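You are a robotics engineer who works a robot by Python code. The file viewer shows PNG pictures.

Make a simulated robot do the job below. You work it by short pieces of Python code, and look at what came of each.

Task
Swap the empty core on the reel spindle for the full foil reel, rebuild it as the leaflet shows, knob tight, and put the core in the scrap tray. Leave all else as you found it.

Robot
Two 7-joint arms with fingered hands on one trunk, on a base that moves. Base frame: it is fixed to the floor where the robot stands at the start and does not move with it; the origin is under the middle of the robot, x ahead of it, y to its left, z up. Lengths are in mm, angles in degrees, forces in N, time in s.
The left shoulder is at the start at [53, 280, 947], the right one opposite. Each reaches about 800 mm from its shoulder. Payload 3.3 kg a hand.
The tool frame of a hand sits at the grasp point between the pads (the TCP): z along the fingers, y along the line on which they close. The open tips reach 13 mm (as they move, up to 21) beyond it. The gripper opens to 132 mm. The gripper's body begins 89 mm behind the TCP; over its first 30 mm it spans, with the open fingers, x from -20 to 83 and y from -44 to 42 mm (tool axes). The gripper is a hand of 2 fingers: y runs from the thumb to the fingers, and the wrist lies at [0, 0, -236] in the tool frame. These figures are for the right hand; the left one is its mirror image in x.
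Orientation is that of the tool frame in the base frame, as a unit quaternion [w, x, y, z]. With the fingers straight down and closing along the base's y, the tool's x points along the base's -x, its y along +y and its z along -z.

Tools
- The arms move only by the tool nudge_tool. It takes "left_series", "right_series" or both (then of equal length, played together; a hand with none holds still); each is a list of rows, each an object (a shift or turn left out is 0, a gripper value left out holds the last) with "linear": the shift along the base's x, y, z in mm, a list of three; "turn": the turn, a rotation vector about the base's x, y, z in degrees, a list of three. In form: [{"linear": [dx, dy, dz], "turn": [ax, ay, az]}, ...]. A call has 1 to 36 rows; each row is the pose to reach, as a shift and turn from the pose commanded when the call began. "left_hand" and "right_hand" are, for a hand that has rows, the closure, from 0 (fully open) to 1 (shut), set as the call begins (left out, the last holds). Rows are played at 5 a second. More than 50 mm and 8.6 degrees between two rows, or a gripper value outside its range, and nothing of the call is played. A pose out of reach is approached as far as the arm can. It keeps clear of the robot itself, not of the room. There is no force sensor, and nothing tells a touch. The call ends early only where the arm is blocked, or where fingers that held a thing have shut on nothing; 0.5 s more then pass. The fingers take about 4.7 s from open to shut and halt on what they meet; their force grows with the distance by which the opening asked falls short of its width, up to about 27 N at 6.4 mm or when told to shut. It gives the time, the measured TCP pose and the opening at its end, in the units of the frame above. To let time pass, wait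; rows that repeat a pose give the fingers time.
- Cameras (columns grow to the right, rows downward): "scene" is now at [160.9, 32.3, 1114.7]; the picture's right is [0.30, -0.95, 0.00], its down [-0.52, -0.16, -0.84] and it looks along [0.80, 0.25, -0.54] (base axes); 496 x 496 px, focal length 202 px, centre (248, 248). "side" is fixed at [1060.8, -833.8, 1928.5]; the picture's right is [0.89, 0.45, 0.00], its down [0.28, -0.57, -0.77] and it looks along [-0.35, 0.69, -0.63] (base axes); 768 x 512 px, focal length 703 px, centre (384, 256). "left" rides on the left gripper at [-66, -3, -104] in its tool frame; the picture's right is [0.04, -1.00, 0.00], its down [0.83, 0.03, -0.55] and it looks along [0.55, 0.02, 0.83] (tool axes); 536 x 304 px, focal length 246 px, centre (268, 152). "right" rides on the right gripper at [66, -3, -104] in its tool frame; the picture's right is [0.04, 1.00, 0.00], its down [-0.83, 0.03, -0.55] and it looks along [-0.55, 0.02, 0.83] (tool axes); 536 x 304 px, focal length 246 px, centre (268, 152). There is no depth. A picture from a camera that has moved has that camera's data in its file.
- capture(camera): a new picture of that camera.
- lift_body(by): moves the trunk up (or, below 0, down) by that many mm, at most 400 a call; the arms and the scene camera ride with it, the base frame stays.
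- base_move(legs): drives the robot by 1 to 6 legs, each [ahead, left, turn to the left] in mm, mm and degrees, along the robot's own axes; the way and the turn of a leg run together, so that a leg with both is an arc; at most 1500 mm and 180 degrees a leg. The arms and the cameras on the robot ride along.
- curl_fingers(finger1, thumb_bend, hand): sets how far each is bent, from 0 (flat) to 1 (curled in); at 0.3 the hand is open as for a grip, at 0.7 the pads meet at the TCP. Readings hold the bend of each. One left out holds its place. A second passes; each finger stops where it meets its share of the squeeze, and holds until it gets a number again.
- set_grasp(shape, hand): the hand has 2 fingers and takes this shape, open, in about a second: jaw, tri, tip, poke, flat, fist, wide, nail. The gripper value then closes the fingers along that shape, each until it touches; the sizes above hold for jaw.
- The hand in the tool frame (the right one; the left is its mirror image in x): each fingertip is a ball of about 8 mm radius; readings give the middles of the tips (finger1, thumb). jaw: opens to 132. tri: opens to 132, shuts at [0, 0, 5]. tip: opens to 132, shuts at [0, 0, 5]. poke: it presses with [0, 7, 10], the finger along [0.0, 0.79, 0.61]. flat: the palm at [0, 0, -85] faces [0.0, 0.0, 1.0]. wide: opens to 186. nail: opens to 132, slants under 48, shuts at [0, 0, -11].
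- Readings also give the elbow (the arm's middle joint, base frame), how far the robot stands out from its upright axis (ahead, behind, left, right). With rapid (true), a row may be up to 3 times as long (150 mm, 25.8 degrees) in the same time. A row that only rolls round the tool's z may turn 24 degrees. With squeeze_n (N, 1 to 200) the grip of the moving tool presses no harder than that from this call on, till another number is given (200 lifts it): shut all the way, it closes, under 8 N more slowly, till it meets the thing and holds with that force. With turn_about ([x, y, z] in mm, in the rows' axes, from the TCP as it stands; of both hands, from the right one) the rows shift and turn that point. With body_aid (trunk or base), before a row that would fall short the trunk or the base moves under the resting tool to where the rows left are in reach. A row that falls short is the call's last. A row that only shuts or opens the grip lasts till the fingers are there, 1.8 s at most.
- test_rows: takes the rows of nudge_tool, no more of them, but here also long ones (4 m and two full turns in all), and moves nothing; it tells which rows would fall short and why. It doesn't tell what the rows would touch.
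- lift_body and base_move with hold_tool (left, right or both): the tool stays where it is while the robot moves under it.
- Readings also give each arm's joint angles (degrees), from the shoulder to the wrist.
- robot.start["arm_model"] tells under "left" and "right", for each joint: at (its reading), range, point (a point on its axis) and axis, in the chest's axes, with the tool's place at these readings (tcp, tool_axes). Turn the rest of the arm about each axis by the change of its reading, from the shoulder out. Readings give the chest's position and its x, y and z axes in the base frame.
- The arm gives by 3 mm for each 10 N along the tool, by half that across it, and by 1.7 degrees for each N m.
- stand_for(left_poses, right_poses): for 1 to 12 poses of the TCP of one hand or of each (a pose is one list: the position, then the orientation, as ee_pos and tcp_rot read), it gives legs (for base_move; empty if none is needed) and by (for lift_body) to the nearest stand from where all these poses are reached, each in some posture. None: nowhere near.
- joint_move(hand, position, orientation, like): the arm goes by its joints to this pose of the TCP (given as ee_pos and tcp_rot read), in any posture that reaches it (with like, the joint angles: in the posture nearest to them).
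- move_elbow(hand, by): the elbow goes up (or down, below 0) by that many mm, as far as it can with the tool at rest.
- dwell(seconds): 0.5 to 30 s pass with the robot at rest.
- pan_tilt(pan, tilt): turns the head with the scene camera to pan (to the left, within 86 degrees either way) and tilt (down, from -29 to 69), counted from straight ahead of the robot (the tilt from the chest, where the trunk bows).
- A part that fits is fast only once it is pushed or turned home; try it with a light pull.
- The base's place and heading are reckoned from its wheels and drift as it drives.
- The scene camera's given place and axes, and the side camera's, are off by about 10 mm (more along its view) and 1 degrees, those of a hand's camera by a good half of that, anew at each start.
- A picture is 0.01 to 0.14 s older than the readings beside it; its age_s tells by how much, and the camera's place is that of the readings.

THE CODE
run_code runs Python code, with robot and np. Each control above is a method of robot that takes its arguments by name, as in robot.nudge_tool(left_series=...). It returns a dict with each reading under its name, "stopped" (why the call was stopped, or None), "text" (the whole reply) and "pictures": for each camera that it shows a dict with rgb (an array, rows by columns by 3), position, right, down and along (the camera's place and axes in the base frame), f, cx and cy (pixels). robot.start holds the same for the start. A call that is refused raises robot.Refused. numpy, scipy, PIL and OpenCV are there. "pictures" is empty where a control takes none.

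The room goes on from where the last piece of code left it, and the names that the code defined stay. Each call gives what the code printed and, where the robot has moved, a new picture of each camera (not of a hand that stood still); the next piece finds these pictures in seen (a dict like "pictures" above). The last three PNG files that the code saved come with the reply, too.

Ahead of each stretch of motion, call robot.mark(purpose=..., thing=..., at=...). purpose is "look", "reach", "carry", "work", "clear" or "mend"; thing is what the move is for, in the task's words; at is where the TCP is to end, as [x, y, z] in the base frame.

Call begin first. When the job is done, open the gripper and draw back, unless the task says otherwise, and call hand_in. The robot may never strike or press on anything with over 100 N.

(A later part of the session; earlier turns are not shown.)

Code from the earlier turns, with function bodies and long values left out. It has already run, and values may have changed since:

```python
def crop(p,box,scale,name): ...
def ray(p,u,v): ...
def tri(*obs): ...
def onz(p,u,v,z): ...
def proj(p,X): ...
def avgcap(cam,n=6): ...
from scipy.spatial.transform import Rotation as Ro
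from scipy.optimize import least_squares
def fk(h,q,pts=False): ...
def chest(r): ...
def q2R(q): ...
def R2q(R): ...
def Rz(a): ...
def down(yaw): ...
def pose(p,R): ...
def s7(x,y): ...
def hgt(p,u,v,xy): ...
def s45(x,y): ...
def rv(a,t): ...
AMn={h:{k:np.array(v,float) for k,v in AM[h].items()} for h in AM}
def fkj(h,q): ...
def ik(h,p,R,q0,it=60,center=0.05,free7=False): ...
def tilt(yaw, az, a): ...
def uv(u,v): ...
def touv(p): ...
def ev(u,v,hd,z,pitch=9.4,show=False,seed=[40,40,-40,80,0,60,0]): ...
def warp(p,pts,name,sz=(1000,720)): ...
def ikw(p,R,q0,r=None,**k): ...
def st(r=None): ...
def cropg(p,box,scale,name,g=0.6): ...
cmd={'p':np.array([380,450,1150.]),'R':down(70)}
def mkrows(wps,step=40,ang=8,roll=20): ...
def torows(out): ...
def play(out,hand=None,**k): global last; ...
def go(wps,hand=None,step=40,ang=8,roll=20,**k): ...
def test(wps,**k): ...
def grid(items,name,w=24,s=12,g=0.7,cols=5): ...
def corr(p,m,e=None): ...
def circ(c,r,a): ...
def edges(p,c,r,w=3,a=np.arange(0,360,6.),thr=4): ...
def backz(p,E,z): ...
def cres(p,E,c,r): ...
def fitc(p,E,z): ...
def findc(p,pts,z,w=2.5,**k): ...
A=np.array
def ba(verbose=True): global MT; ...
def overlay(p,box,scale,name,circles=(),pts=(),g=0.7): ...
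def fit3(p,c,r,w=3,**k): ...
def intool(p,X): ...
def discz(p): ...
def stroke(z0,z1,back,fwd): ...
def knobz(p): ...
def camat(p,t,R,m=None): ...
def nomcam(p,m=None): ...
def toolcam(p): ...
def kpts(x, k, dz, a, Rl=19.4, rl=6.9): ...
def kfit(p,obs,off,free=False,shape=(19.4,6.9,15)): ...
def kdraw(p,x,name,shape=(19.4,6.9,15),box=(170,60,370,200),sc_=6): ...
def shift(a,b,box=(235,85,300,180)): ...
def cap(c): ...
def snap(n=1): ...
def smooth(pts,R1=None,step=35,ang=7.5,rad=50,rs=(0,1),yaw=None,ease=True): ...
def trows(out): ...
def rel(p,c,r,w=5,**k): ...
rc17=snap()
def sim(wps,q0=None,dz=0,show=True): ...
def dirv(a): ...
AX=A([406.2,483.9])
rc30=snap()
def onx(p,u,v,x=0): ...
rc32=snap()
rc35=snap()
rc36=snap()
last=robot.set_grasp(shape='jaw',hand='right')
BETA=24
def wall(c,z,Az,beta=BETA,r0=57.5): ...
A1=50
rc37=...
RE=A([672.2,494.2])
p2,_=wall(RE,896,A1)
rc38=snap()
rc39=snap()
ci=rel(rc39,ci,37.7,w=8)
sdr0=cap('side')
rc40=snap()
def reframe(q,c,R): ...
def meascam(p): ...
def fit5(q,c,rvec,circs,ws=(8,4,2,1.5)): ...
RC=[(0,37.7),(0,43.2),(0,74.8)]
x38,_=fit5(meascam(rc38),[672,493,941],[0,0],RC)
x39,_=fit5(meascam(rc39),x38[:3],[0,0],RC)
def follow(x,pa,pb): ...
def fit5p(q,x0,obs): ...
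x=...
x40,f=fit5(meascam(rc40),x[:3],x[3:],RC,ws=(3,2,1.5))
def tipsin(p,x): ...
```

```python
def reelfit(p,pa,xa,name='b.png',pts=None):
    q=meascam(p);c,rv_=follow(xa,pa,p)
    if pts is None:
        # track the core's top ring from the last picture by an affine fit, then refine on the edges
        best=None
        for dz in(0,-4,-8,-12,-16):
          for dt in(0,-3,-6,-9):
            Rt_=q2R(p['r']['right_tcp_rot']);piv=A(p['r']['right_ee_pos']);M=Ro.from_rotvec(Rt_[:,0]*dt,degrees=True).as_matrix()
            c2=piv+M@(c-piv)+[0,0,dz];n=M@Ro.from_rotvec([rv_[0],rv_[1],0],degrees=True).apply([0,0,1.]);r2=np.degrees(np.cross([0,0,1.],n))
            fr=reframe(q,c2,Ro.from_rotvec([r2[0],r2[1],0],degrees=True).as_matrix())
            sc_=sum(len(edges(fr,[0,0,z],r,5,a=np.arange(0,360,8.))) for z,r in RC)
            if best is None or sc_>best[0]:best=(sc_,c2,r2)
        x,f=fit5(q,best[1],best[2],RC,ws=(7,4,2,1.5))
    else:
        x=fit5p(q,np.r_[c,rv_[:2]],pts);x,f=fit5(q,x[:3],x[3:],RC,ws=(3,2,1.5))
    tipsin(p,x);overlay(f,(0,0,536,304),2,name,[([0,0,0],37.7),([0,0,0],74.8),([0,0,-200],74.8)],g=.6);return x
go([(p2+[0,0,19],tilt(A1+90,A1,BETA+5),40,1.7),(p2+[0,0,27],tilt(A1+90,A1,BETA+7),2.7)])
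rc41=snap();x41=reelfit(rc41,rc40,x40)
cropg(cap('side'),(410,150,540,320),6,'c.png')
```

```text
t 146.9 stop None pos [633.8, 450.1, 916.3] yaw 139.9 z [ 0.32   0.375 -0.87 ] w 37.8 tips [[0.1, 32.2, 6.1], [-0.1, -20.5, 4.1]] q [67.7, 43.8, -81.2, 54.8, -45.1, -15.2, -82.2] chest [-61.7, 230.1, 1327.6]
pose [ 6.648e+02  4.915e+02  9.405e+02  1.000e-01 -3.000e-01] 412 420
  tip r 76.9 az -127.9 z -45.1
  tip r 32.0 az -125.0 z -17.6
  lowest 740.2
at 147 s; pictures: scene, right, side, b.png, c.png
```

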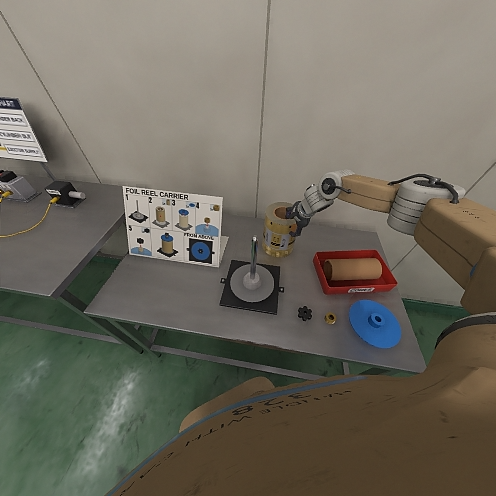

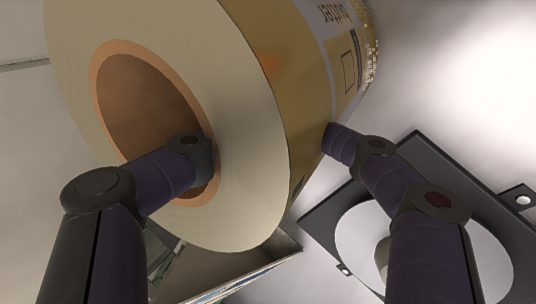

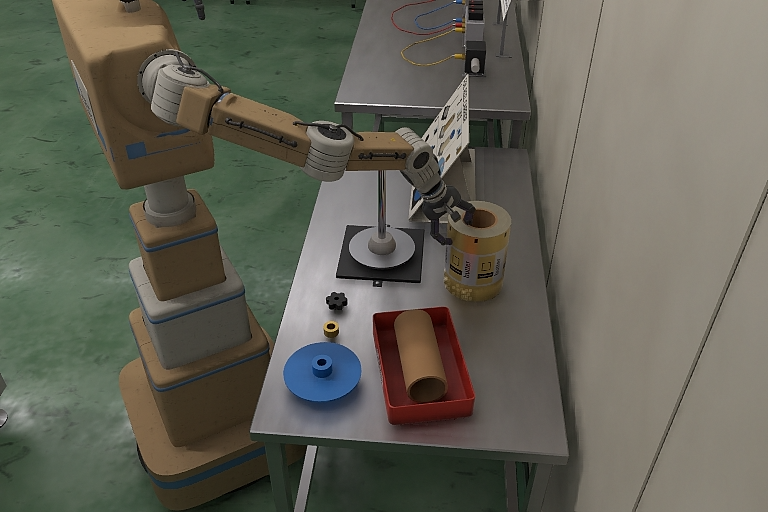

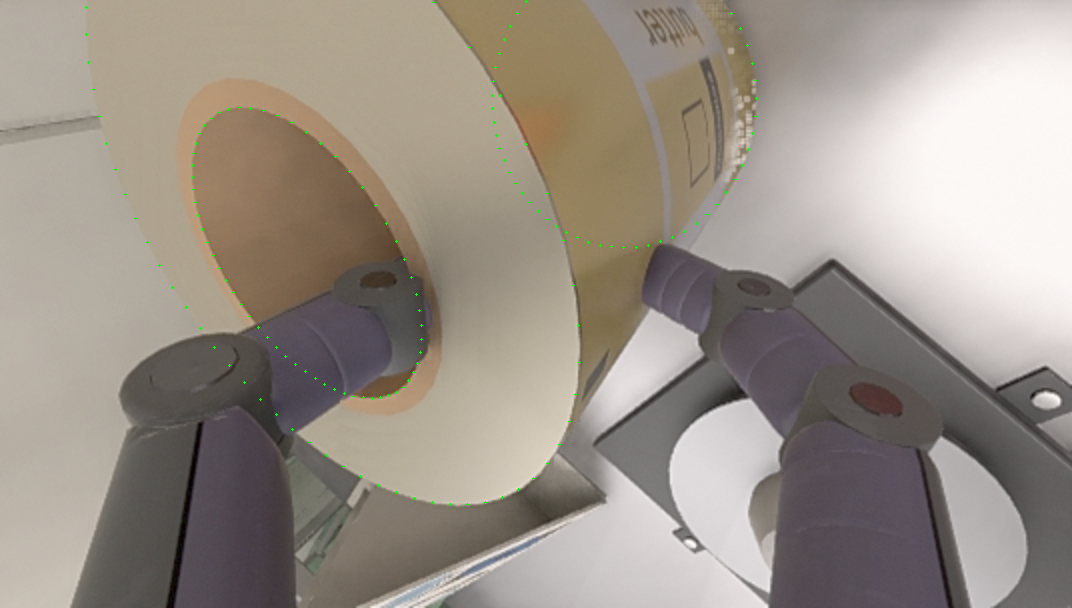

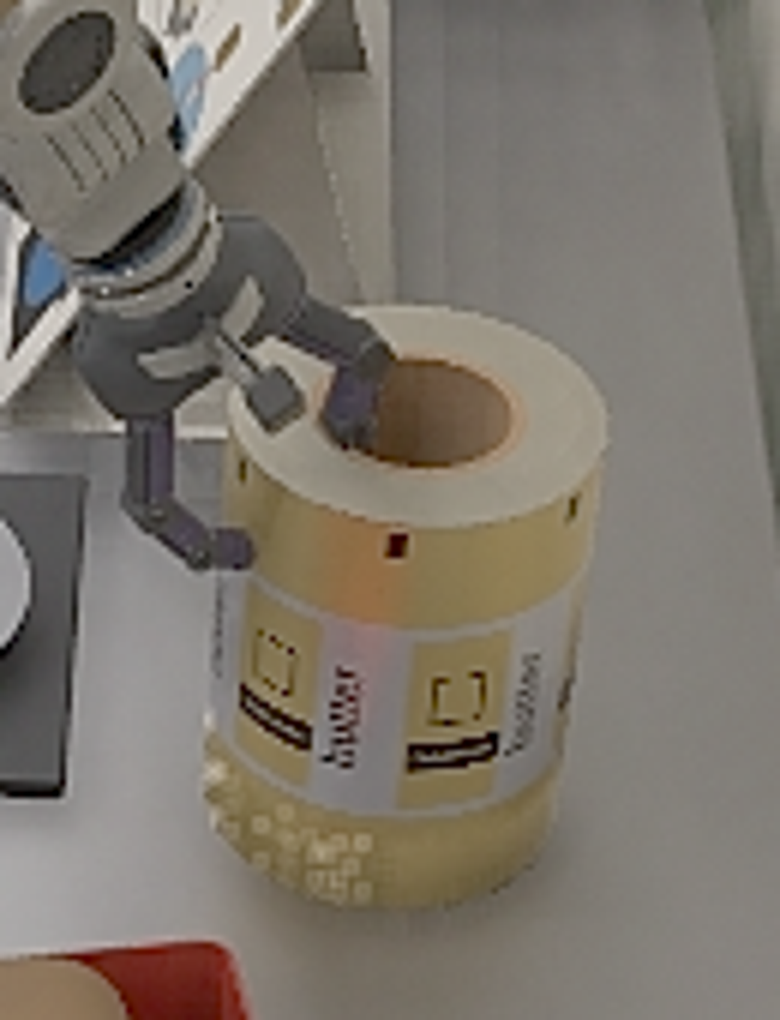

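```python
scN=cap('scene');sdN=cap('side')
for z in(120,160,200,240):print(z,[touv(onz(sdN,*p,z)+[8,14,0]) for p in[(304,450),(315,450),(296,508),(307,508)]],[touv(onz(scN,*p,z)) for p in[(160,346),(160,350),(280,371),(280,376)]])
print('table edge',[touv(onz(scN,*p,740)) for p in[(86,311),(426,371)]],touv(onz(nomcam(rc17),300,264,740)))
print('plate corner',onz(meascam(rc39),280,229,755),onz(meascam(rc37),298,193,755),onz(nomcam(rc32),217.5,258,755))
print('tray rim',[onz(nomcam(rc30),*p,797) for p in[(177,228),(186,236),(380,257),(389,250),(166,20),(424,20)]],[onz(nomcam(rc36),*p,797) for p in[(328,218),(336,213),(420,215)]])
print('tray z',tri((nomcam(rc30),180,234),(nomcam(rc32),345.5,236.5),(meascam(rc35),343,245)))
crop(sdN,(100,330,360,512),4.5,'a.png');cropg(scN,(120,300,340,440),5,'b.png')
```

```text
120 [(np.float64(7.0), np.float64(402.0)), (np.float64(40.0), np.float64(405.0)), (np.float64(19.0), np.float64(209.0)), (np.float64(50.0), np.float64(212.0))] [(np.float64(84.0), np.float64(1165.0)), (np.float64(63.0), np.float64(1155.0)), (np.float64(65.0), np.float64(417.0)), (np.float64(40.0), np.float64(415.0))]
160 [(np.float64(15.0), np.float64(374.0)), (np.float64(47.0), np.float64(377.0)), (np.float64(26.0), np.float64(186.0)), (np.float64(57.0), np.float64(188.0))] [(np.float64(76.0), np.float64(1147.0)), (np.float64(55.0), np.float64(1137.0)), (np.float64(57.0), np.float64(421.0)), (np.float64(33.0), np.float64(420.0))]
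200 [(np.float64(23.0), np.float64(347.0)), (np.float64(54.0), np.float64(350.0)), (np.float64(34.0), np.float64(162.0)), (np.float64(64.0), np.float64(165.0))] [(np.float64(67.0), np.float64(1129.0)), (np.float64(47.0), np.float64(1120.0)), (np.float64(49.0), np.float64(425.0)), (np.float64(25.0), np.float64(424.0))]
240 [(np.float64(31.0), np.float64(319.0)), (np.float64(62.0), np.float64(322.0)), (np.float64(42.0), np.float64(139.0)), (np.float64(70.0), np.float64(141.0))] [(np.float64(59.0), np.float64(1111.0)), (np.float64(39.0), np.float64(1102.0)), (np.float64(41.0), np.float64(430.0)), (np.float64(18.0), np.float64(428.0))]
table edge [(np.float64(25.0), np.float64(1220.0)), (np.float64(12.0), np.float64(31.0))] (np.float64(9.0), np.float64(286.0))
plate corner [469.5 619.9 755. ] [473.4 618.5 755. ] [530.5 415.9 755. ]
tray rim [array([669.6, 317.4, 797. ]), array([658.5, 318.4, 797. ]), array([519.6, 218.8, 797. ]), array([518.9, 209.3, 797. ]), array([768.9, 172.7, 797. ]), array([618.9,  69.8, 797. ])] [array([669.3, 328. , 797. ]), array([680.5, 323.3, 797. ]), array([742.4, 230.9, 797. ])]
tray z (array([662.5, 315.4, 803.2]), [1.2, 1.0, 0.2])
at 147 s; pictures: a.png, b.png
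```

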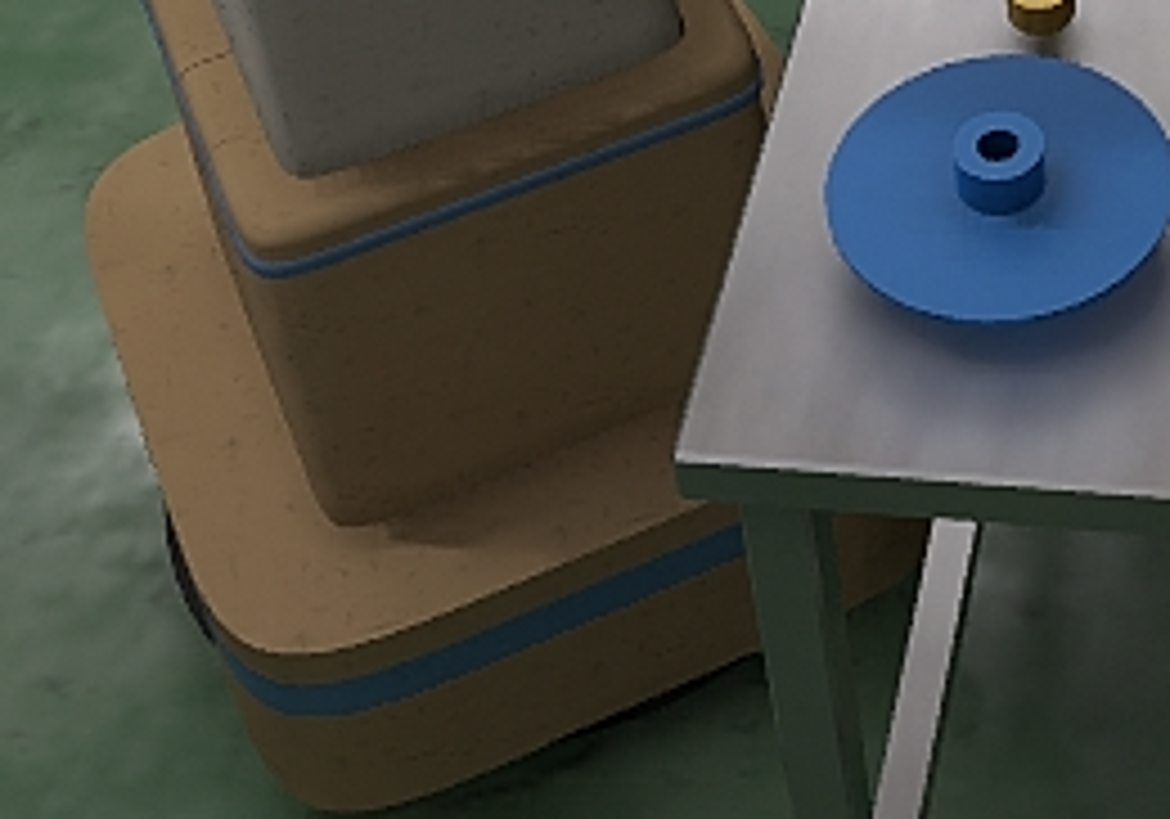

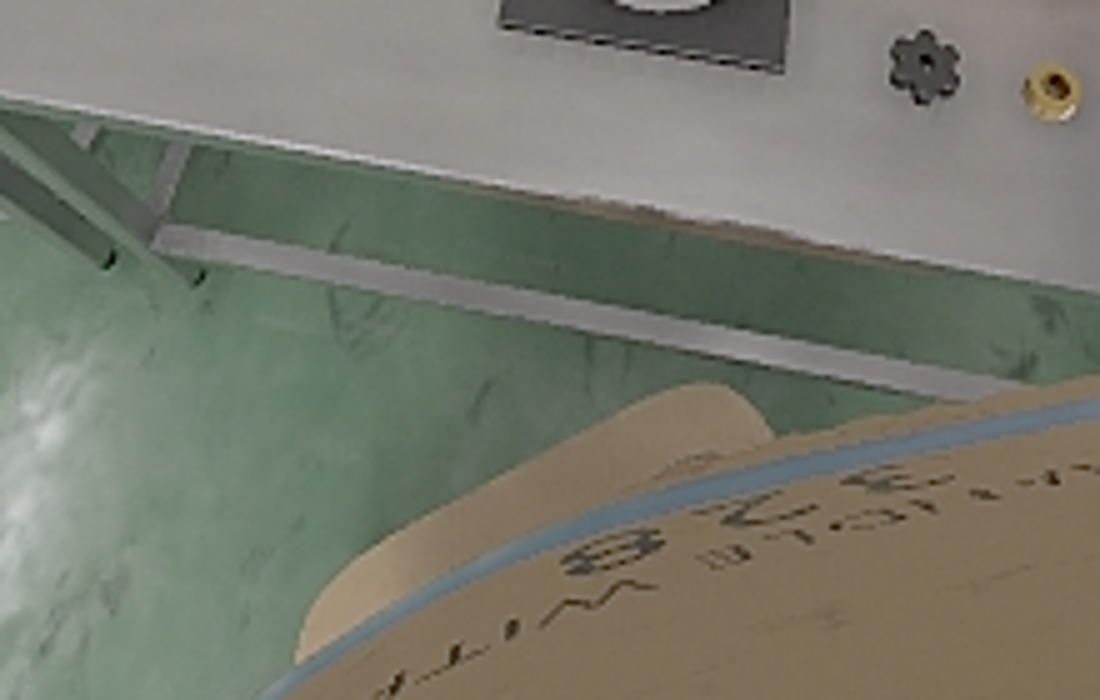

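```python
rb_=A([-68.6,227.3,0])
for z in(200,240):print([(Rz(-55.5)@(onz(scN,120+u/5,300+v/5,z)-rb_)).round() for u,v in[(300,640),(330,580),(420,520),(620,412),(700,382),(745,395),(772,430)]],touv(onz(scN,120+705/5,300+382/5,z)),touv(onz(scN,120+710/5,300+353/5,200)))
def standat(u,v,hd,z):
    b=uv(u,v);return np.r_[b,0]+Rz(hd)@[4,0,z],Rz(hd)
def wall2(c,z,Az,beta=24,g=0,r0=57.5):
    p,R=wall(c,z,Az,beta,r0);ax_=R@A([0,60,25.])/65;M=Ro.from_rotvec(ax_*g,degrees=True).as_matrix();tip=p+R@[0,26,5]
    return tip+M@(p-tip),M@R
seedR=[75,35,-88,40,-55,-7,-81]
print(AMn['left']['range'][2],[ (fkj('left',A(seedR)*s)[0].round(),) for s in ([1,1,-1,1,1,-1,-1],[1,1,-1,1,-1,1,-1],[1,1,1,1,1,1,1])],fkj('right',seedR)[0].round())
X=uv(395,432)
for ur in(-255,-270):
  for sep,be,g in((50,26,0),(55,27,0),(60,27,0),(45,26,0)):
    cc,Cc=standat(ur,432,21.5,1150);p,R=wall2(X,896,21.5+sep,be,g)
    q,e,m=ik('right',Cc.T@(p-cc),Cc.T@R,seedR,it=100);print(ur,sep,be,q.round(),round(e,1),round(m))
```

```text
[array([230., 250., 200.]), array([262., 214., 200.]), array([269., 121., 200.]), array([267., -97., 200.]), array([ 256., -186.,  200.]), array([ 225., -224.,  200.]), array([ 186., -235.,  200.])] (np.float64(8.0), np.float64(525.0)) (np.float64(36.0), np.float64(523.0))
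[array([226., 240., 240.]), array([256., 206., 240.]), array([264., 116., 240.]), array([262., -95., 240.]), array([ 251., -181.,  240.]), array([ 221., -218.,  240.]), array([ 183., -229.,  240.])] (np.float64(1.0), np.float64(526.0)) (np.float64(36.0), np.float64(523.0))
[-147.  147.] [(array([396., 822., 170.]),), (array([ 312.,  822., -327.]),), (array([ 570.,  441., -396.]),)] [ 571. -442. -397.]
-255 50 26 [  97.  -13. -141.   25.  -31.   46.  -67.] 0.1 6
-255 55 27 [  96.  -12. -145.   22.  -24.   51.  -67.] 0.2 2
-255 60 27 [  89.    1.  -82.   28.  -66.    8. -122.] 39.9 18
-255 45 26 [  99.  -12. -134.   29.  -38.   39.  -67.] 0.0 11
-270 50 26 [  92.  -17. -145.   10.  -30.   55.  -67.] 14.6 2
-270 55 27 [  92.  -14. -147.   12.  -22.   57.  -66.] 22.6 0
-270 60 27 [  98.   -7. -137.   29.  -28.   44.  -78.] 25.4 10
-270 45 26 [  91.   -8.  -89.   21.  -63.    7. -105.] 26.5 15
at 147 s; pictures: none, as the robot has not moved
```

```python
X=A([625.,397.]);cur=x41[:2];off=cmd['p'][:2]-cur
pd_=np.r_[X+(Rz(20)[:2,:2]@off),cmd['p'][2]-3.5];Rd=tilt(160,70,29)
mid=(cmd['p']*0.3+pd_*0.7);mid[2]=pd_[2]
robot.mark(purpose='carry',thing='full foil reel',at=[float(x) for x in pd_])
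go([(cmd['p']+[-1,-2,-3],None),(mid,tilt(154,64,29.5),8,2)])
rc42=snap();x42=reelfit(rc42,rc41,x41)
cropg(cap('side'),(380,150,540,350),5,'c.png')
```

```text
t 149.3 stop None pos [615.1, 378.7, 917.7] yaw 154.0 z [ 0.206  0.426 -0.881] w 37.4 tips [[-0.5, 31.4, 5.1], [-0.1, -20.5, 4.1]] q [64.3, 59.8, -82.3, 71.3, -43.0, -6.9, -92.8] chest [-62.1, 229.4, 1326.7]
pose [ 6.350e+02  4.272e+02  9.415e+02 -1.000e-01 -0.000e+00] 411 425
  tip r 77.6 az -113.9 z -43.2
  tip r 32.4 az -110.3 z -17.7
  lowest 741.4
at 149 s; pictures: scene, right, side, b.png, c.png
```

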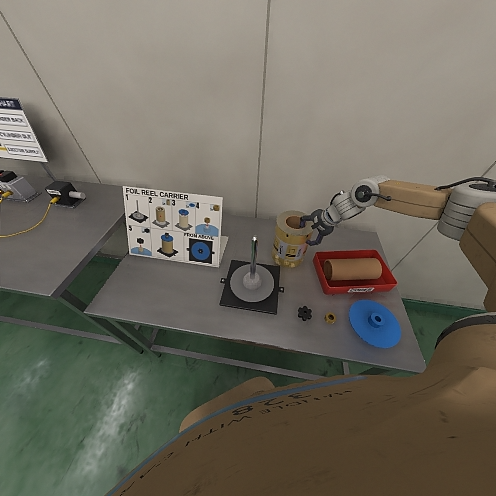

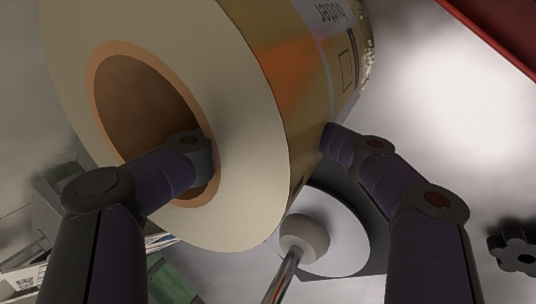

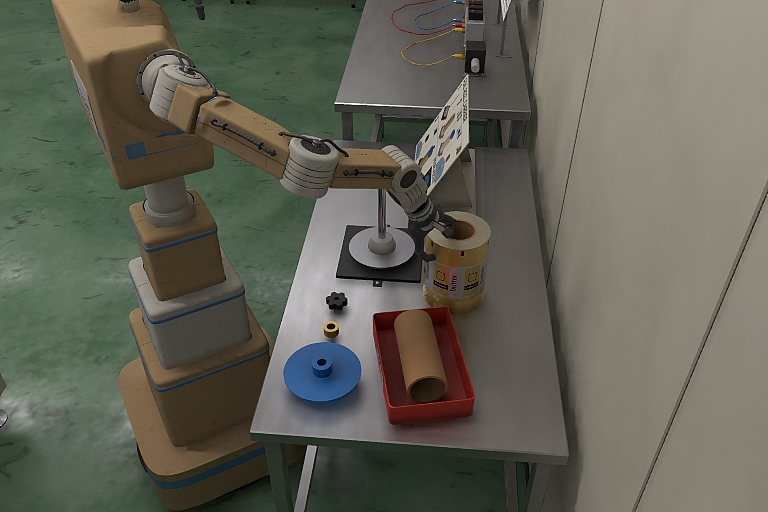

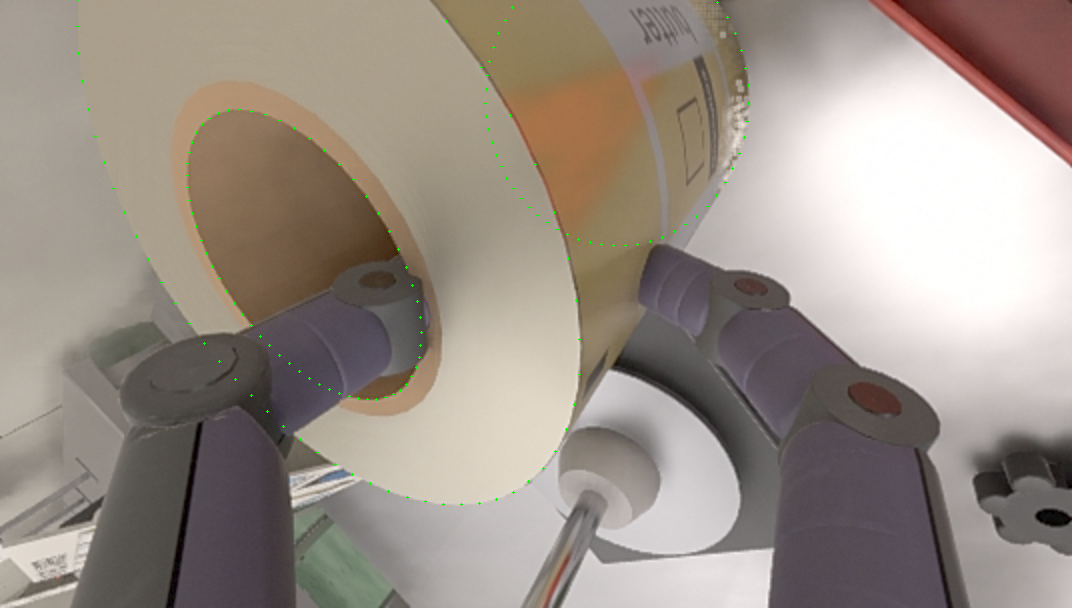

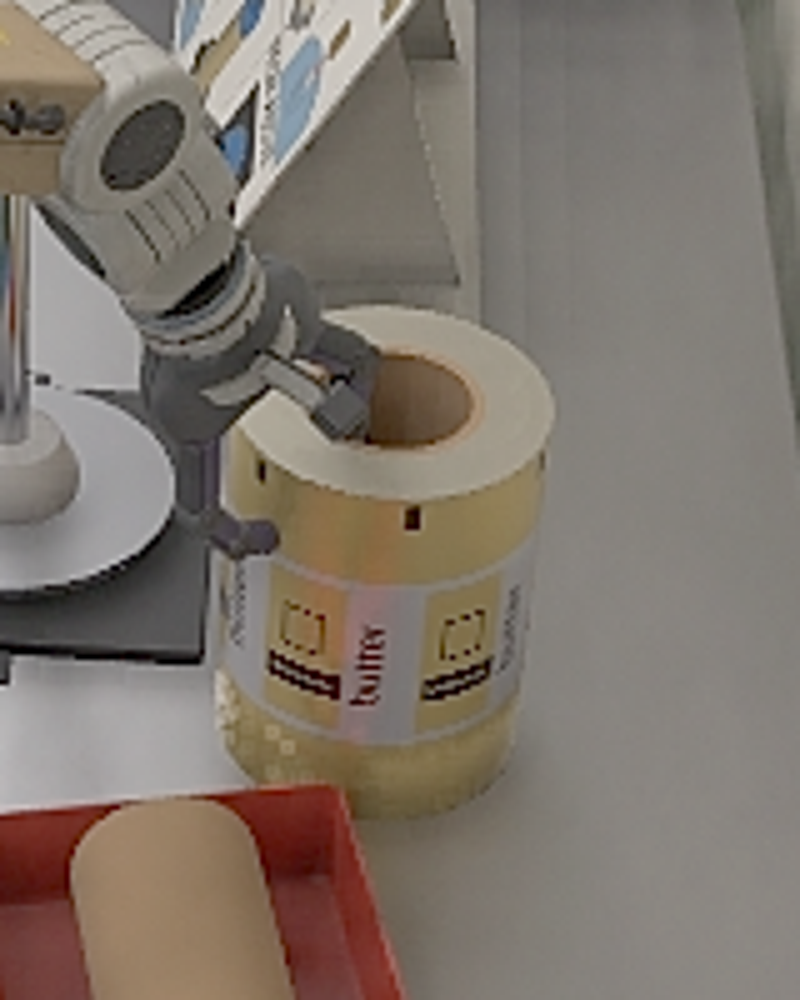

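```python
a_,b_=onz(meascam(rc42),434,0,800),onz(meascam(rc42),536,84,800);d_=(a_-b_)[:2];d_/=np.linalg.norm(d_);n_=A([-d_[1],d_[0]]);gap=(X-a_[:2])@n_-75;print(a_,b_,gap)
if gap>6:
    go([(pd_,Rd,8,2)])
    rc43=snap();x43=reelfit(rc43,rc42,x42)
    X=x43[:2].copy();pR,RR=wall(X,1000,71.5,26,r0=70)
    robot.mark(purpose='clear',thing='full foil reel',at=[float(x) for x in pR])
    go([(pd_-[0,0,3],None),(None,None),(None,None),(None,None),(pd_+[0,0,60],None,15),(pR,RR,15)],hand=0.53)
    rc44=snap();cr=rel(rc44,[*X,941],74.8,w=6,a=np.arange(0,360,2.))
    cropg(cap('side'),(380,150,540,350),5,'c.png')
```

```text
[645.5 306.2 800. ] [579.8 260.7 800. ] 11.318341772199915
t 150.5 stop None pos [609.0, 346.6, 917.9] yaw 160.0 z [ 0.158  0.439 -0.884] w 37.1 tips [[-0.1, 31.9, 5.4], [-0.1, -20.5, 4.1]] q [62.9, 65.5, -82.9, 75.5, -41.9, -2.7, -98.5] chest [-62.1, 229.2, 1326.7]
pose [ 6.237e+02  3.970e+02  9.415e+02 -1.000e-01 -1.000e-01] 408 425
  tip r 78.1 az -107.6 z -43.3
  tip r 32.5 az -104.3 z -17.7
  lowest 741.4
t 153.2 stop None pos [599.7, 330.2, 999.4] yaw 161.7 z [ 0.14   0.425 -0.894] w 62.6 tips [[0.4, 40.3, 5.4], [-0.4, -39.8, 5.2]] q [72.5, 72.4, -78.4, 85.8, -57.7, -2.8, -95.4] chest [-64.6, 230.0, 1327.5]
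centre [626.  397.2 940.9] in tool [  2.1 -37.9  84.3] 114
at 153 s; pictures: scene, right, side, b.png, c.png
```

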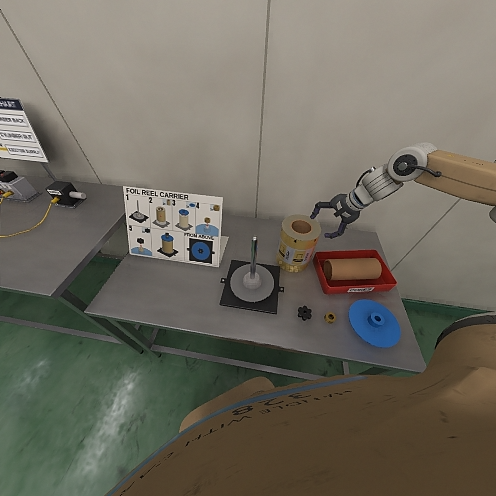

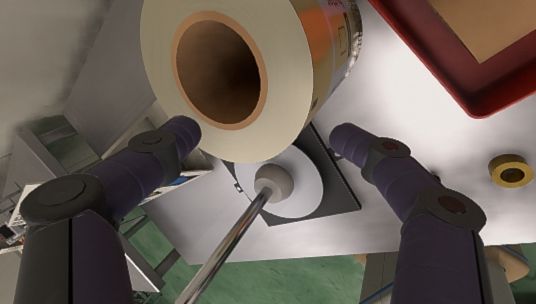

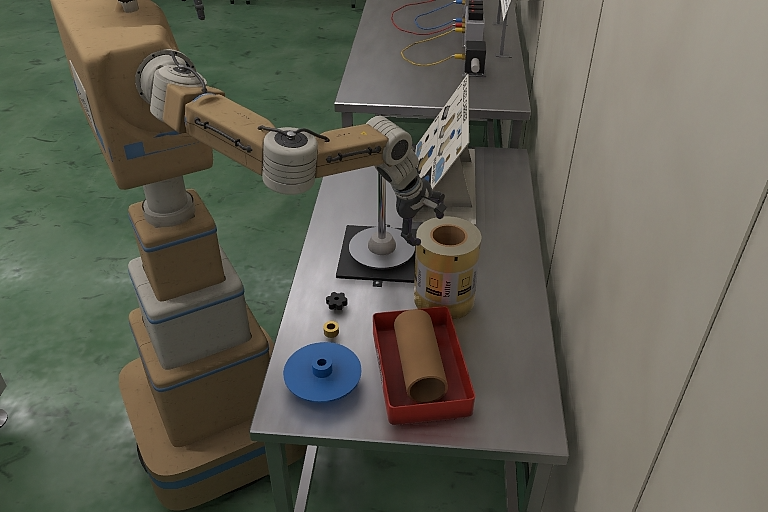

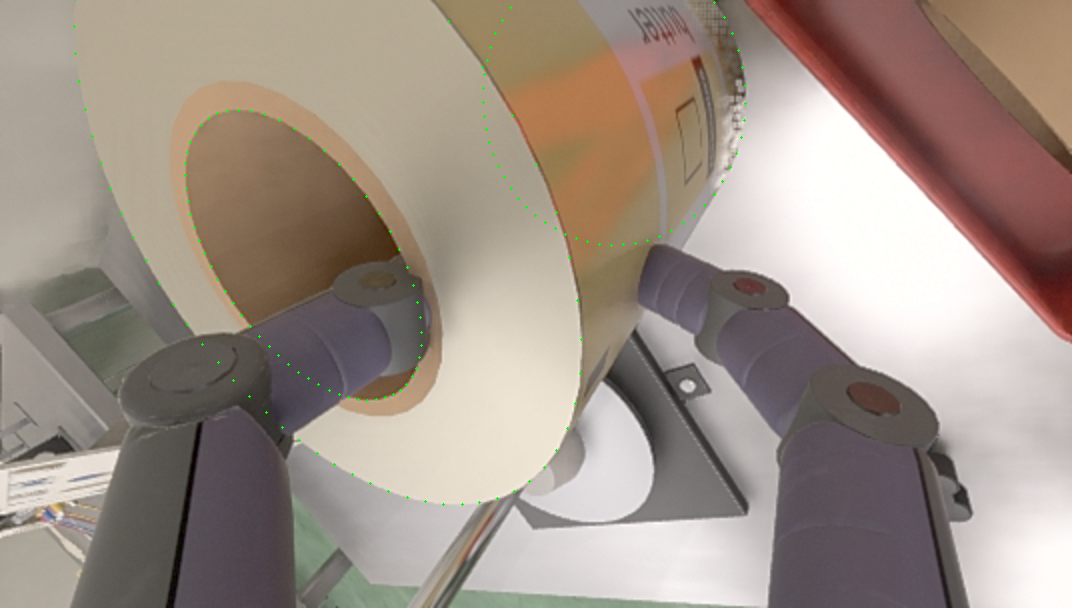

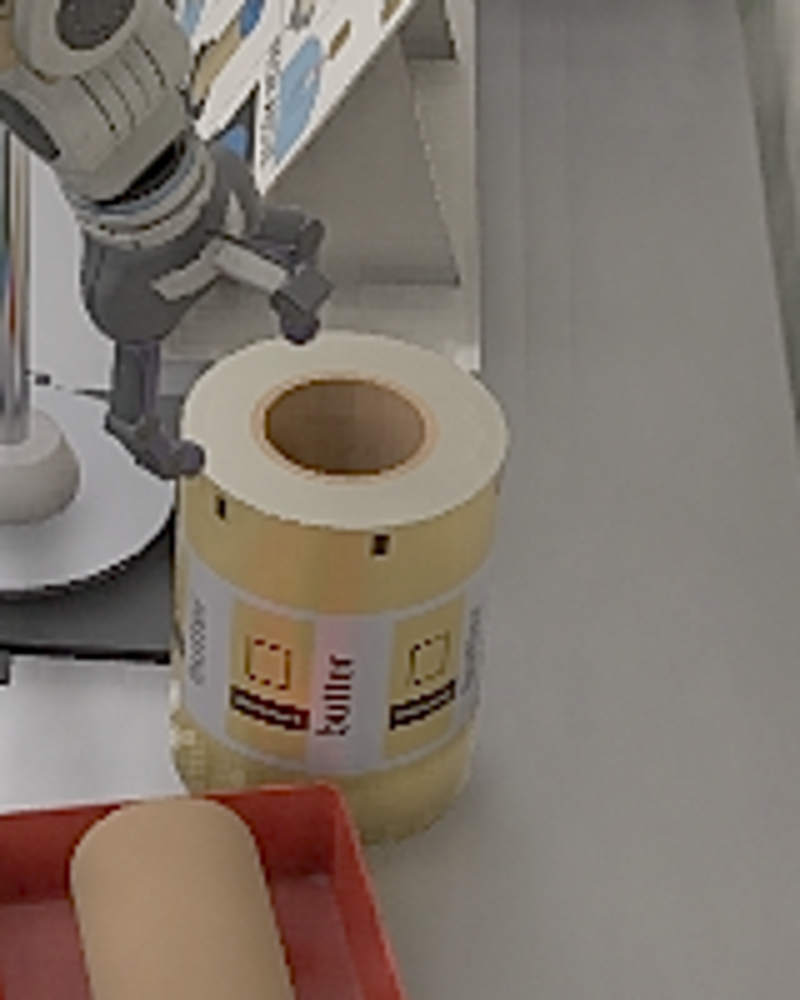

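```python
def legs_to(stands):
    x,y,h=last['robot x, y, heading'];b=A([x,y]);L=[]
    for u,v,h2 in stands:
        d=Rz(-h)[:2,:2]@(uv(u,v)-b);t=np.radians(h2-h)
        if abs(t)>1e-4:d=np.linalg.solve(A([[np.sin(t),np.cos(t)-1],[1-np.cos(t),np.sin(t)]])/t,d)
        L.append([float(d[0]),float(d[1]),float(h2-h)]);b,h=uv(u,v),h2
    return L
L=legs_to([(-310,465,55.5),(-292,450,37),(-254,445,21.5)]);print(L)
robot.mark(purpose='reach',thing='full foil reel',at=[float(x) for x in pR])
last=robot.base_move(legs=L,hold_tool='right');print(last['text']);print(touv(last['robot x, y, heading']))
```

```text
[[-43.564456230934596, -63.15104840675383, 0.0], [10.129084234540857, -21.241381771325127, -18.5], [37.10045939889573, -10.077091497814207, -15.5]]
time_s: 160.7
left_ee_pos: [125.8, 418.2, 1318.6]
left_tcp_rot: [0.007, -0.184, 0.983, -0.003]
left_width: 131.7
left_shape: jaw
left_bend: [0.3, 0.3]
left_fingertips: [[0.1, 74.2, 4.8], [0.3, -75.0, 5.2]]
left_joint angles: [-16.5, 146.5, 83.4, 127.3, -74.3, 68.1, -79.1]
left_elbow: [-41.2, 582.2, 1576.1]
right_ee_pos: [600.9, 327.8, 1000.1]
right_tcp_rot: [-0.224, 0.961, -0.16, 0.038]
right_width: 62.6
right_shape: jaw
right_bend: [0.51, 0.51]
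right_fingertips: [[-0.6, 39.7, 5.1], [-0.4, -39.8, 5.2]]
right_joint angles: [86.8, -13.1, -128.0, 16.7, -41.6, 36.2, -85.1]
right_elbow: [367.0, 82.6, 1292.5]
trunk travel left (down, up): [-609.0, 152.0]
robot x, y, heading: [17.8, 159.6, 21.1]
stands out: [646.0, 307.0, 480.0, 341.0]
chest position: [21.8, 159.8, 1326.3]
chest axes: [[0.9323, 0.3616, -0.0075], [-0.3616, 0.9323, -0.0011], [0.0066, 0.0038, 1.0]]
head pan, tilt: [-25.0, 48.1]
(np.float64(-254.0), np.float64(447.0))
at 161 s; pictures: scene, left, side
```

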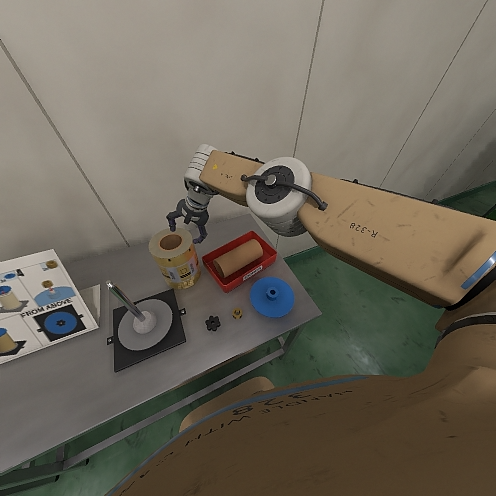

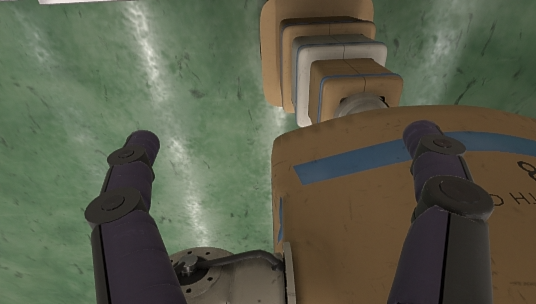

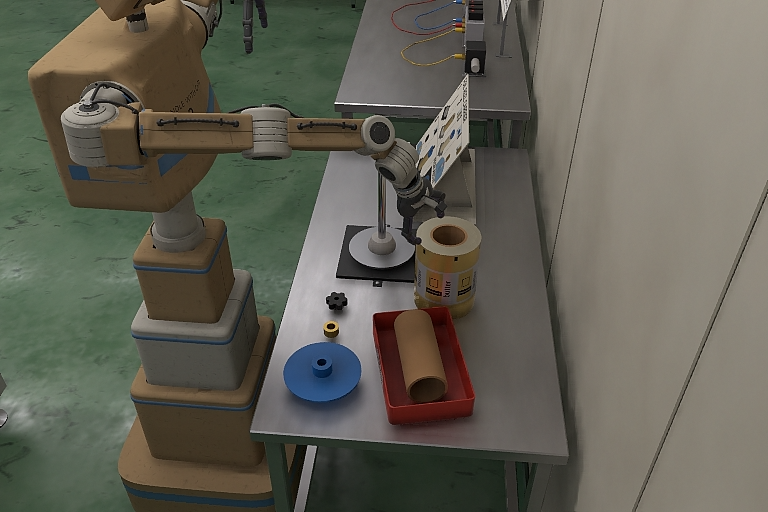

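```python
rc45=snap();cr=rel(rc45,[*X,941],74.8,w=14,a=np.arange(0,360,2.))
x45,f=fit5(meascam(rc45),cr,[0,0],RC,ws=(6,3,1.5));overlay(f,(0,0,536,304),2,'b.png',[([0,0,0],37.7),([0,0,0],74.8),([0,0,-200],74.8)],g=.6)
x44,_=fit5(meascam(rc44),[625,397,941],[0,0],RC,ws=(6,3,1.5))
def simh(h,wps,q0,zc):
    q=A(q0,float);cc,Cc=chest(last);cc=A([cc[0],cc[1],zc]);p,R=wps[0]
    q,e,m=ik(h,Cc.T@(p-cc),Cc.T@R,q,it=60,center=0)
    for p1,R1 in wps:
        v=Ro.from_matrix(R1@R.T).as_rotvec();n=int(max(np.linalg.norm(p1-p)/30,np.linalg.norm(v)/0.12))+1;we,wm=0,99
        for i in range(1,n+1):
            q,e,m=ik(h,Cc.T@(p+(p1-p)*i/n-cc),Cc.T@Ro.from_rotvec(v*i/n).as_matrix()@R,q,it=22,center=0.005);we=max(we,e);wm=min(wm,m)
        p,R=p1,R1;P=fkj(h,q)[2];print(h,p1.round(),q.round(),'err',round(we,1),'m',round(wm),'elbow',(cc+Cc@P[3]).round(),'j5',(cc+Cc@P[4]).round())
X=x45[:2].copy();AX2=AX+(x45[:2]-x44[:2])
for sep in(48,):
  for h,s_ in(('right',1),('left',-1)):
    a=21.3+s_*sep
    simh(h,[wall(X,985,a,26),wall(X,896,a,26),wall(X,930,a,26),wall(AX2,930,a+10,26)],[85,-5,-110,25,-50,25,-85],1170)
```

```text
centre [625.6 394.9 941.2] in tool [  2.4 -35.9  82.9] 112
pose [ 6.258e+02  3.920e+02  9.419e+02 -0.000e+00 -1.000e-01] 474 479
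pose [ 6.245e+02  3.970e+02  9.418e+02 -0.000e+00 -1.000e-01] 477 481
right [605. 338. 985.] [ 104.  -15. -139.   21.  -40.   53.  -70.] err 0.0 m 8 elbow [ 362.   87. 1216.] j5 [ 506.  226. 1227.]
right [605. 338. 896.] [  95.  -13. -138.   23.  -34.   43.  -69.] err 0.0 m 9 elbow [ 370.   84. 1171.] j5 [ 513.  222. 1147.]
right [605. 338. 930.] [ 100.  -12. -137.   26.  -36.   45.  -69.] err 0.0 m 9 elbow [ 371.   81. 1195.] j5 [ 512.  222. 1180.]
right [397. 422. 930.] [ 106.  -14. -109.   67.  -51.   11.  -60.] err 0.0 m 9 elbow [ 355.   90. 1238.] j5 [ 359.  287. 1202.]
left [574. 418. 985.] [ 104.  -15. -140.   21.  -40.   53.  -69.] err 0.0 m 7 elbow [ 226.  439. 1216.] j5 [ 425.  434. 1227.]
left [574. 418. 896.] [  95.  -13. -139.   23.  -34.   43.  -69.] err 0.0 m 8 elbow [ 229.  447. 1171.] j5 [ 427.  441. 1147.]
left [574. 418. 930.] [ 100.  -13. -138.   26.  -36.   45.  -68.] err 0.0 m 9 elbow [ 227.  450. 1195.] j5 [ 427.  440. 1180.]
left [352. 495. 930.] [ 109.   42. -107.  117.  -59.   -5.  -54.] err 0.0 m 22 elbow [  82.  671. 1236.] j5 [ 229.  538. 1208.]
at 161 s; pictures: b.png
```

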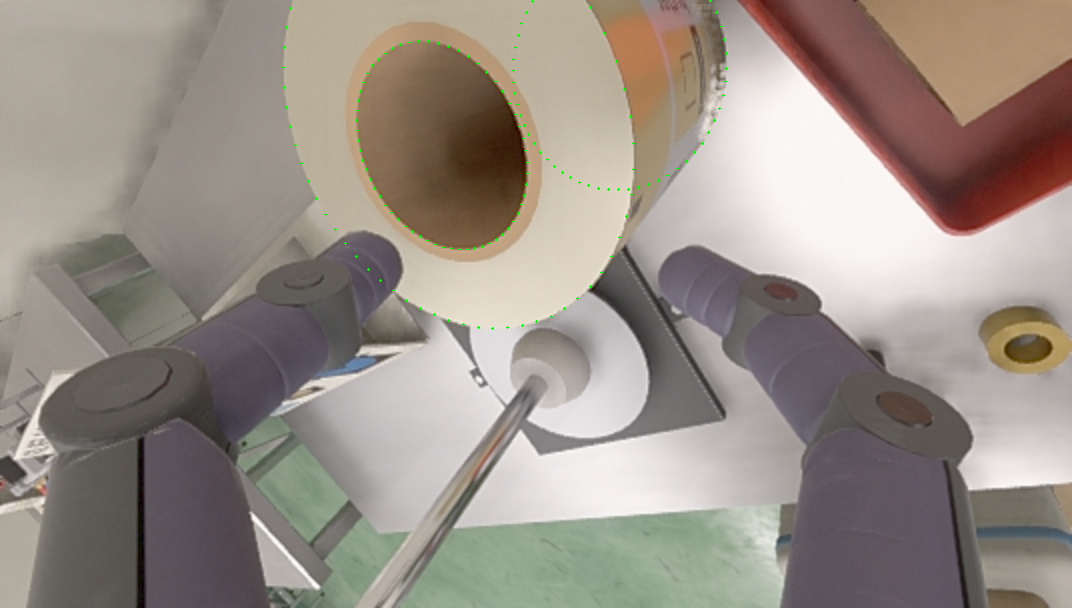

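```python
AL,AR=21.3-48,21.3+48
pL,RL=wall(X,1158,AL,26,r0=72)
robot.mark(purpose='reach',thing='full foil reel',at=[float(x) for x in wall(X,896,AL,26)[0]])
last=robot.joint_move(hand='left',position=[float(x) for x in pL],orientation=R2q(RL),like=[100,-10,-125,28,-50,42,-75])
print(last['stopped'],last['left_ee_pos'],pL,last['left_joint angles'],last['right_ee_pos'])
if not last['stopped']:
    last=robot.lift_body(by=-155,hold_tool='right');print(last['stopped'])
    last=robot.pan_tilt(pan=10,tilt=42);print(last['text'])
```

```text
None [565.8, 425.7, 1156.8] [ 561.43669768  424.35628578 1158.        ] [108.8, -9.4, -127.6, 30.2, -50.2, 43.8, -77.5] [601.9, 327.9, 998.7]
None
time_s: 170.3
left_ee_pos: [563.7, 425.4, 1002.0]
left_tcp_rot: [0.118, -0.512, 0.829, -0.192]
left_width: 131.7
left_shape: jaw
left_bend: [0.3, 0.3]
left_fingertips: [[0.1, 74.2, 4.8], [0.3, -75.0, 5.2]]
left_joint angles: [114.4, -5.2, -131.4, 43.6, -40.6, 41.1, -66.6]
left_elbow: [212.0, 480.7, 1265.5]
right_ee_pos: [600.6, 328.7, 1001.4]
right_tcp_rot: [-0.224, 0.961, -0.16, 0.037]
right_width: 62.6
right_shape: jaw
right_bend: [0.51, 0.51]
right_fingertips: [[-0.6, 39.7, 5.1], [-0.4, -39.8, 5.2]]
right_joint angles: [107.4, -12.0, -120.1, 21.1, -60.4, 41.4, -90.9]
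right_elbow: [367.4, 82.3, 1235.0]
trunk travel left (down, up): [-454.0, 307.0]
robot x, y, heading: [17.8, 159.6, 21.1]
stands out: [667.0, 307.0, 340.0, 342.0]
chest position: [29.6, 160.0, 1174.6]
chest axes: [[0.9316, 0.3617, -0.0363], [-0.3619, 0.9322, -0.0001], [0.0338, 0.0133, 0.9993]]
head pan, tilt: [9.9, 41.9]
at 170 s; pictures: scene, left, side
```

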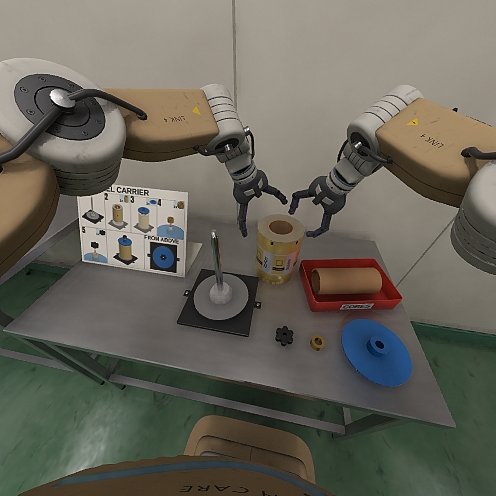

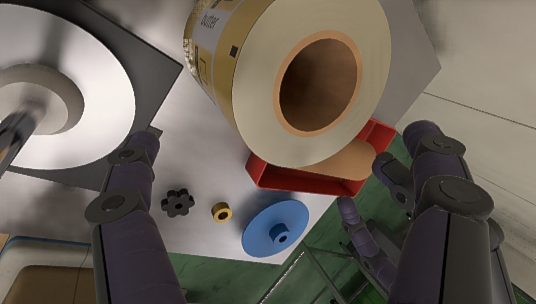

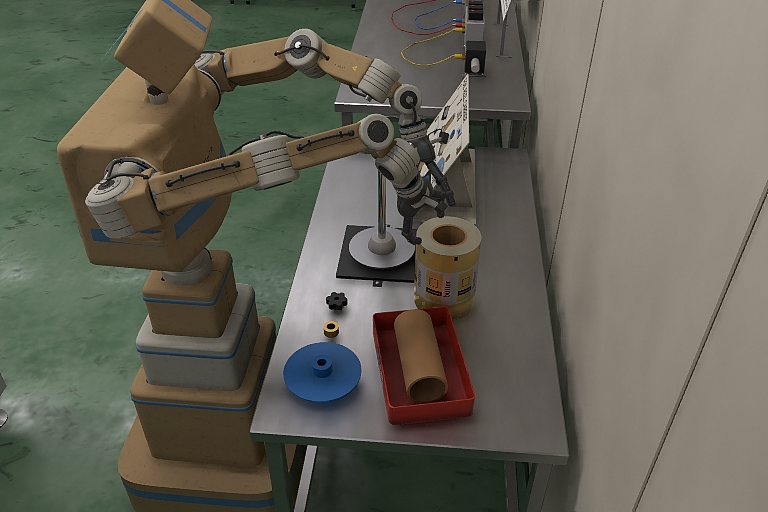

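```python
cmdL={'p':A(last['left_ee_pos'],float),'R':q2R(last['left_tcp_rot'])}
cmd['p']=A(last['right_ee_pos'],float);cmd['R']=q2R(last['right_tcp_rot'])
def torowsc(out,c): return [{'linear':[float(x) for x in p-c['p']],'turn':[float(x) for x in Ro.from_matrix(R@c['R'].T).as_rotvec(degrees=True)]} for p,R in out]
def lin(a,b,ts):
    v=Ro.from_matrix(b[1]@a[1].T).as_rotvec();return [(a[0]+(b[0]-a[0])*t,Ro.from_rotvec(v*t).as_matrix()@a[1]) for t in ts]
def ease(n): t=np.arange(1,n+1)/n;return t*t*(3-2*t)
def even(n): return np.arange(1,n+1)/n
cur2=lambda c:(c['p'].copy(),c['R'].copy())
def st2():
    print('t',last['time_s'],last['stopped'],'chest',last['chest position'])
    for h,c in(('left',cmdL),('right',cmd)):
        print(' ',h,last[h+'_ee_pos'],'dev',(A(last[h+'_ee_pos'])-c['p']).round(1),Ro.from_matrix(c['R'].T@q2R(last[h+'_tcp_rot'])).as_rotvec(degrees=True).round(1),last[h+'_width'],last[h+'_fingertips'],last[h+'_joint angles'])
def play2(oL,oR,**k):
    global last
    last=robot.nudge_tool(left_series=torowsc(oL,cmdL),right_series=torowsc(oR,cmd),**k)
    cmdL['p'],cmdL['R']=oL[-1];cmd['p'],cmd['R']=oR[-1];st2()
def test2(oL,oR): t=robot.test_rows(left_series=torowsc(oL,cmdL),right_series=torowsc(oR,cmd))['text'];print(t);return t.startswith('every')
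B2=25
ok=test2([wall(X,968,AL,B2),wall(X,895,AL,B2),wall(X,935,AL,B2)],[wall(X,968,AR,B2),wall(X,895,AR,B2),wall(X,935,AR,B2)])
if ok:
    play2(lin(cur2(cmdL),wall(X,965,AL,B2,57.3),ease(10)),lin(cur2(cmd),wall(X,965,AR,B2,57.3),ease(10)),left_hand=0.53)
    rc46=snap();x46,f=fit5(meascam(rc46),x45[:3],[0,0],RC,ws=(6,3,1.5));rel(rc46,x45[:3],37.7)
    lc46=cap('left');lc46['r']=last;xl46,fl=fit5(lc46,x45[:3],[0,0],RC,ws=(16,8,3,1.5))
    overlay(fl,(0,0,536,304),2,'a.png',[([0,0,0],37.7),([0,0,0],74.8),([0,0,-200],74.8)],g=.6)
```

```text
every row is in reach
left fingertips at the last pose, as now bent (base frame): [[514.0, 446.0, 900.0], [635.0, 385.0, 963.0]]
right fingertips at the last pose, as now bent (base frame): [[593.0, 303.0, 912.0], [619.0, 371.0, 946.0]]
t 172.9 None chest [30.0, 161.0, 1172.6]
  left [576.4, 418.2, 965.5] dev [1.8 0.4 0.5] [-0.2  0.   0.2] 61.9 [[0.0, 38.8, 5.6], [-0.5, -39.6, 4.4]] [108.0, -11.2, -137.2, 32.9, -37.3, 45.4, -65.7]
  right [605.0, 338.7, 963.6] dev [-0.5  0.3 -1.4] [ 0.1 -0.  -0. ] 62.6 [[-0.6, 39.7, 5.1], [-0.4, -39.8, 5.2]] [104.3, -13.7, -130.8, 22.8, -48.3, 45.1, -78.0]
pose [ 6.243e+02  3.933e+02  9.417e+02 -1.000e-01 -0.000e+00] 445 458
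centre [624.8 393.2 942.7] in tool [ -1.4 -43.2  44.7] 54
pose [ 6.325e+02  3.867e+02  9.401e+02 -4.000e-01 -3.000e-01] 454 474
at 173 s; pictures: scene, right, left, side, a.png
```

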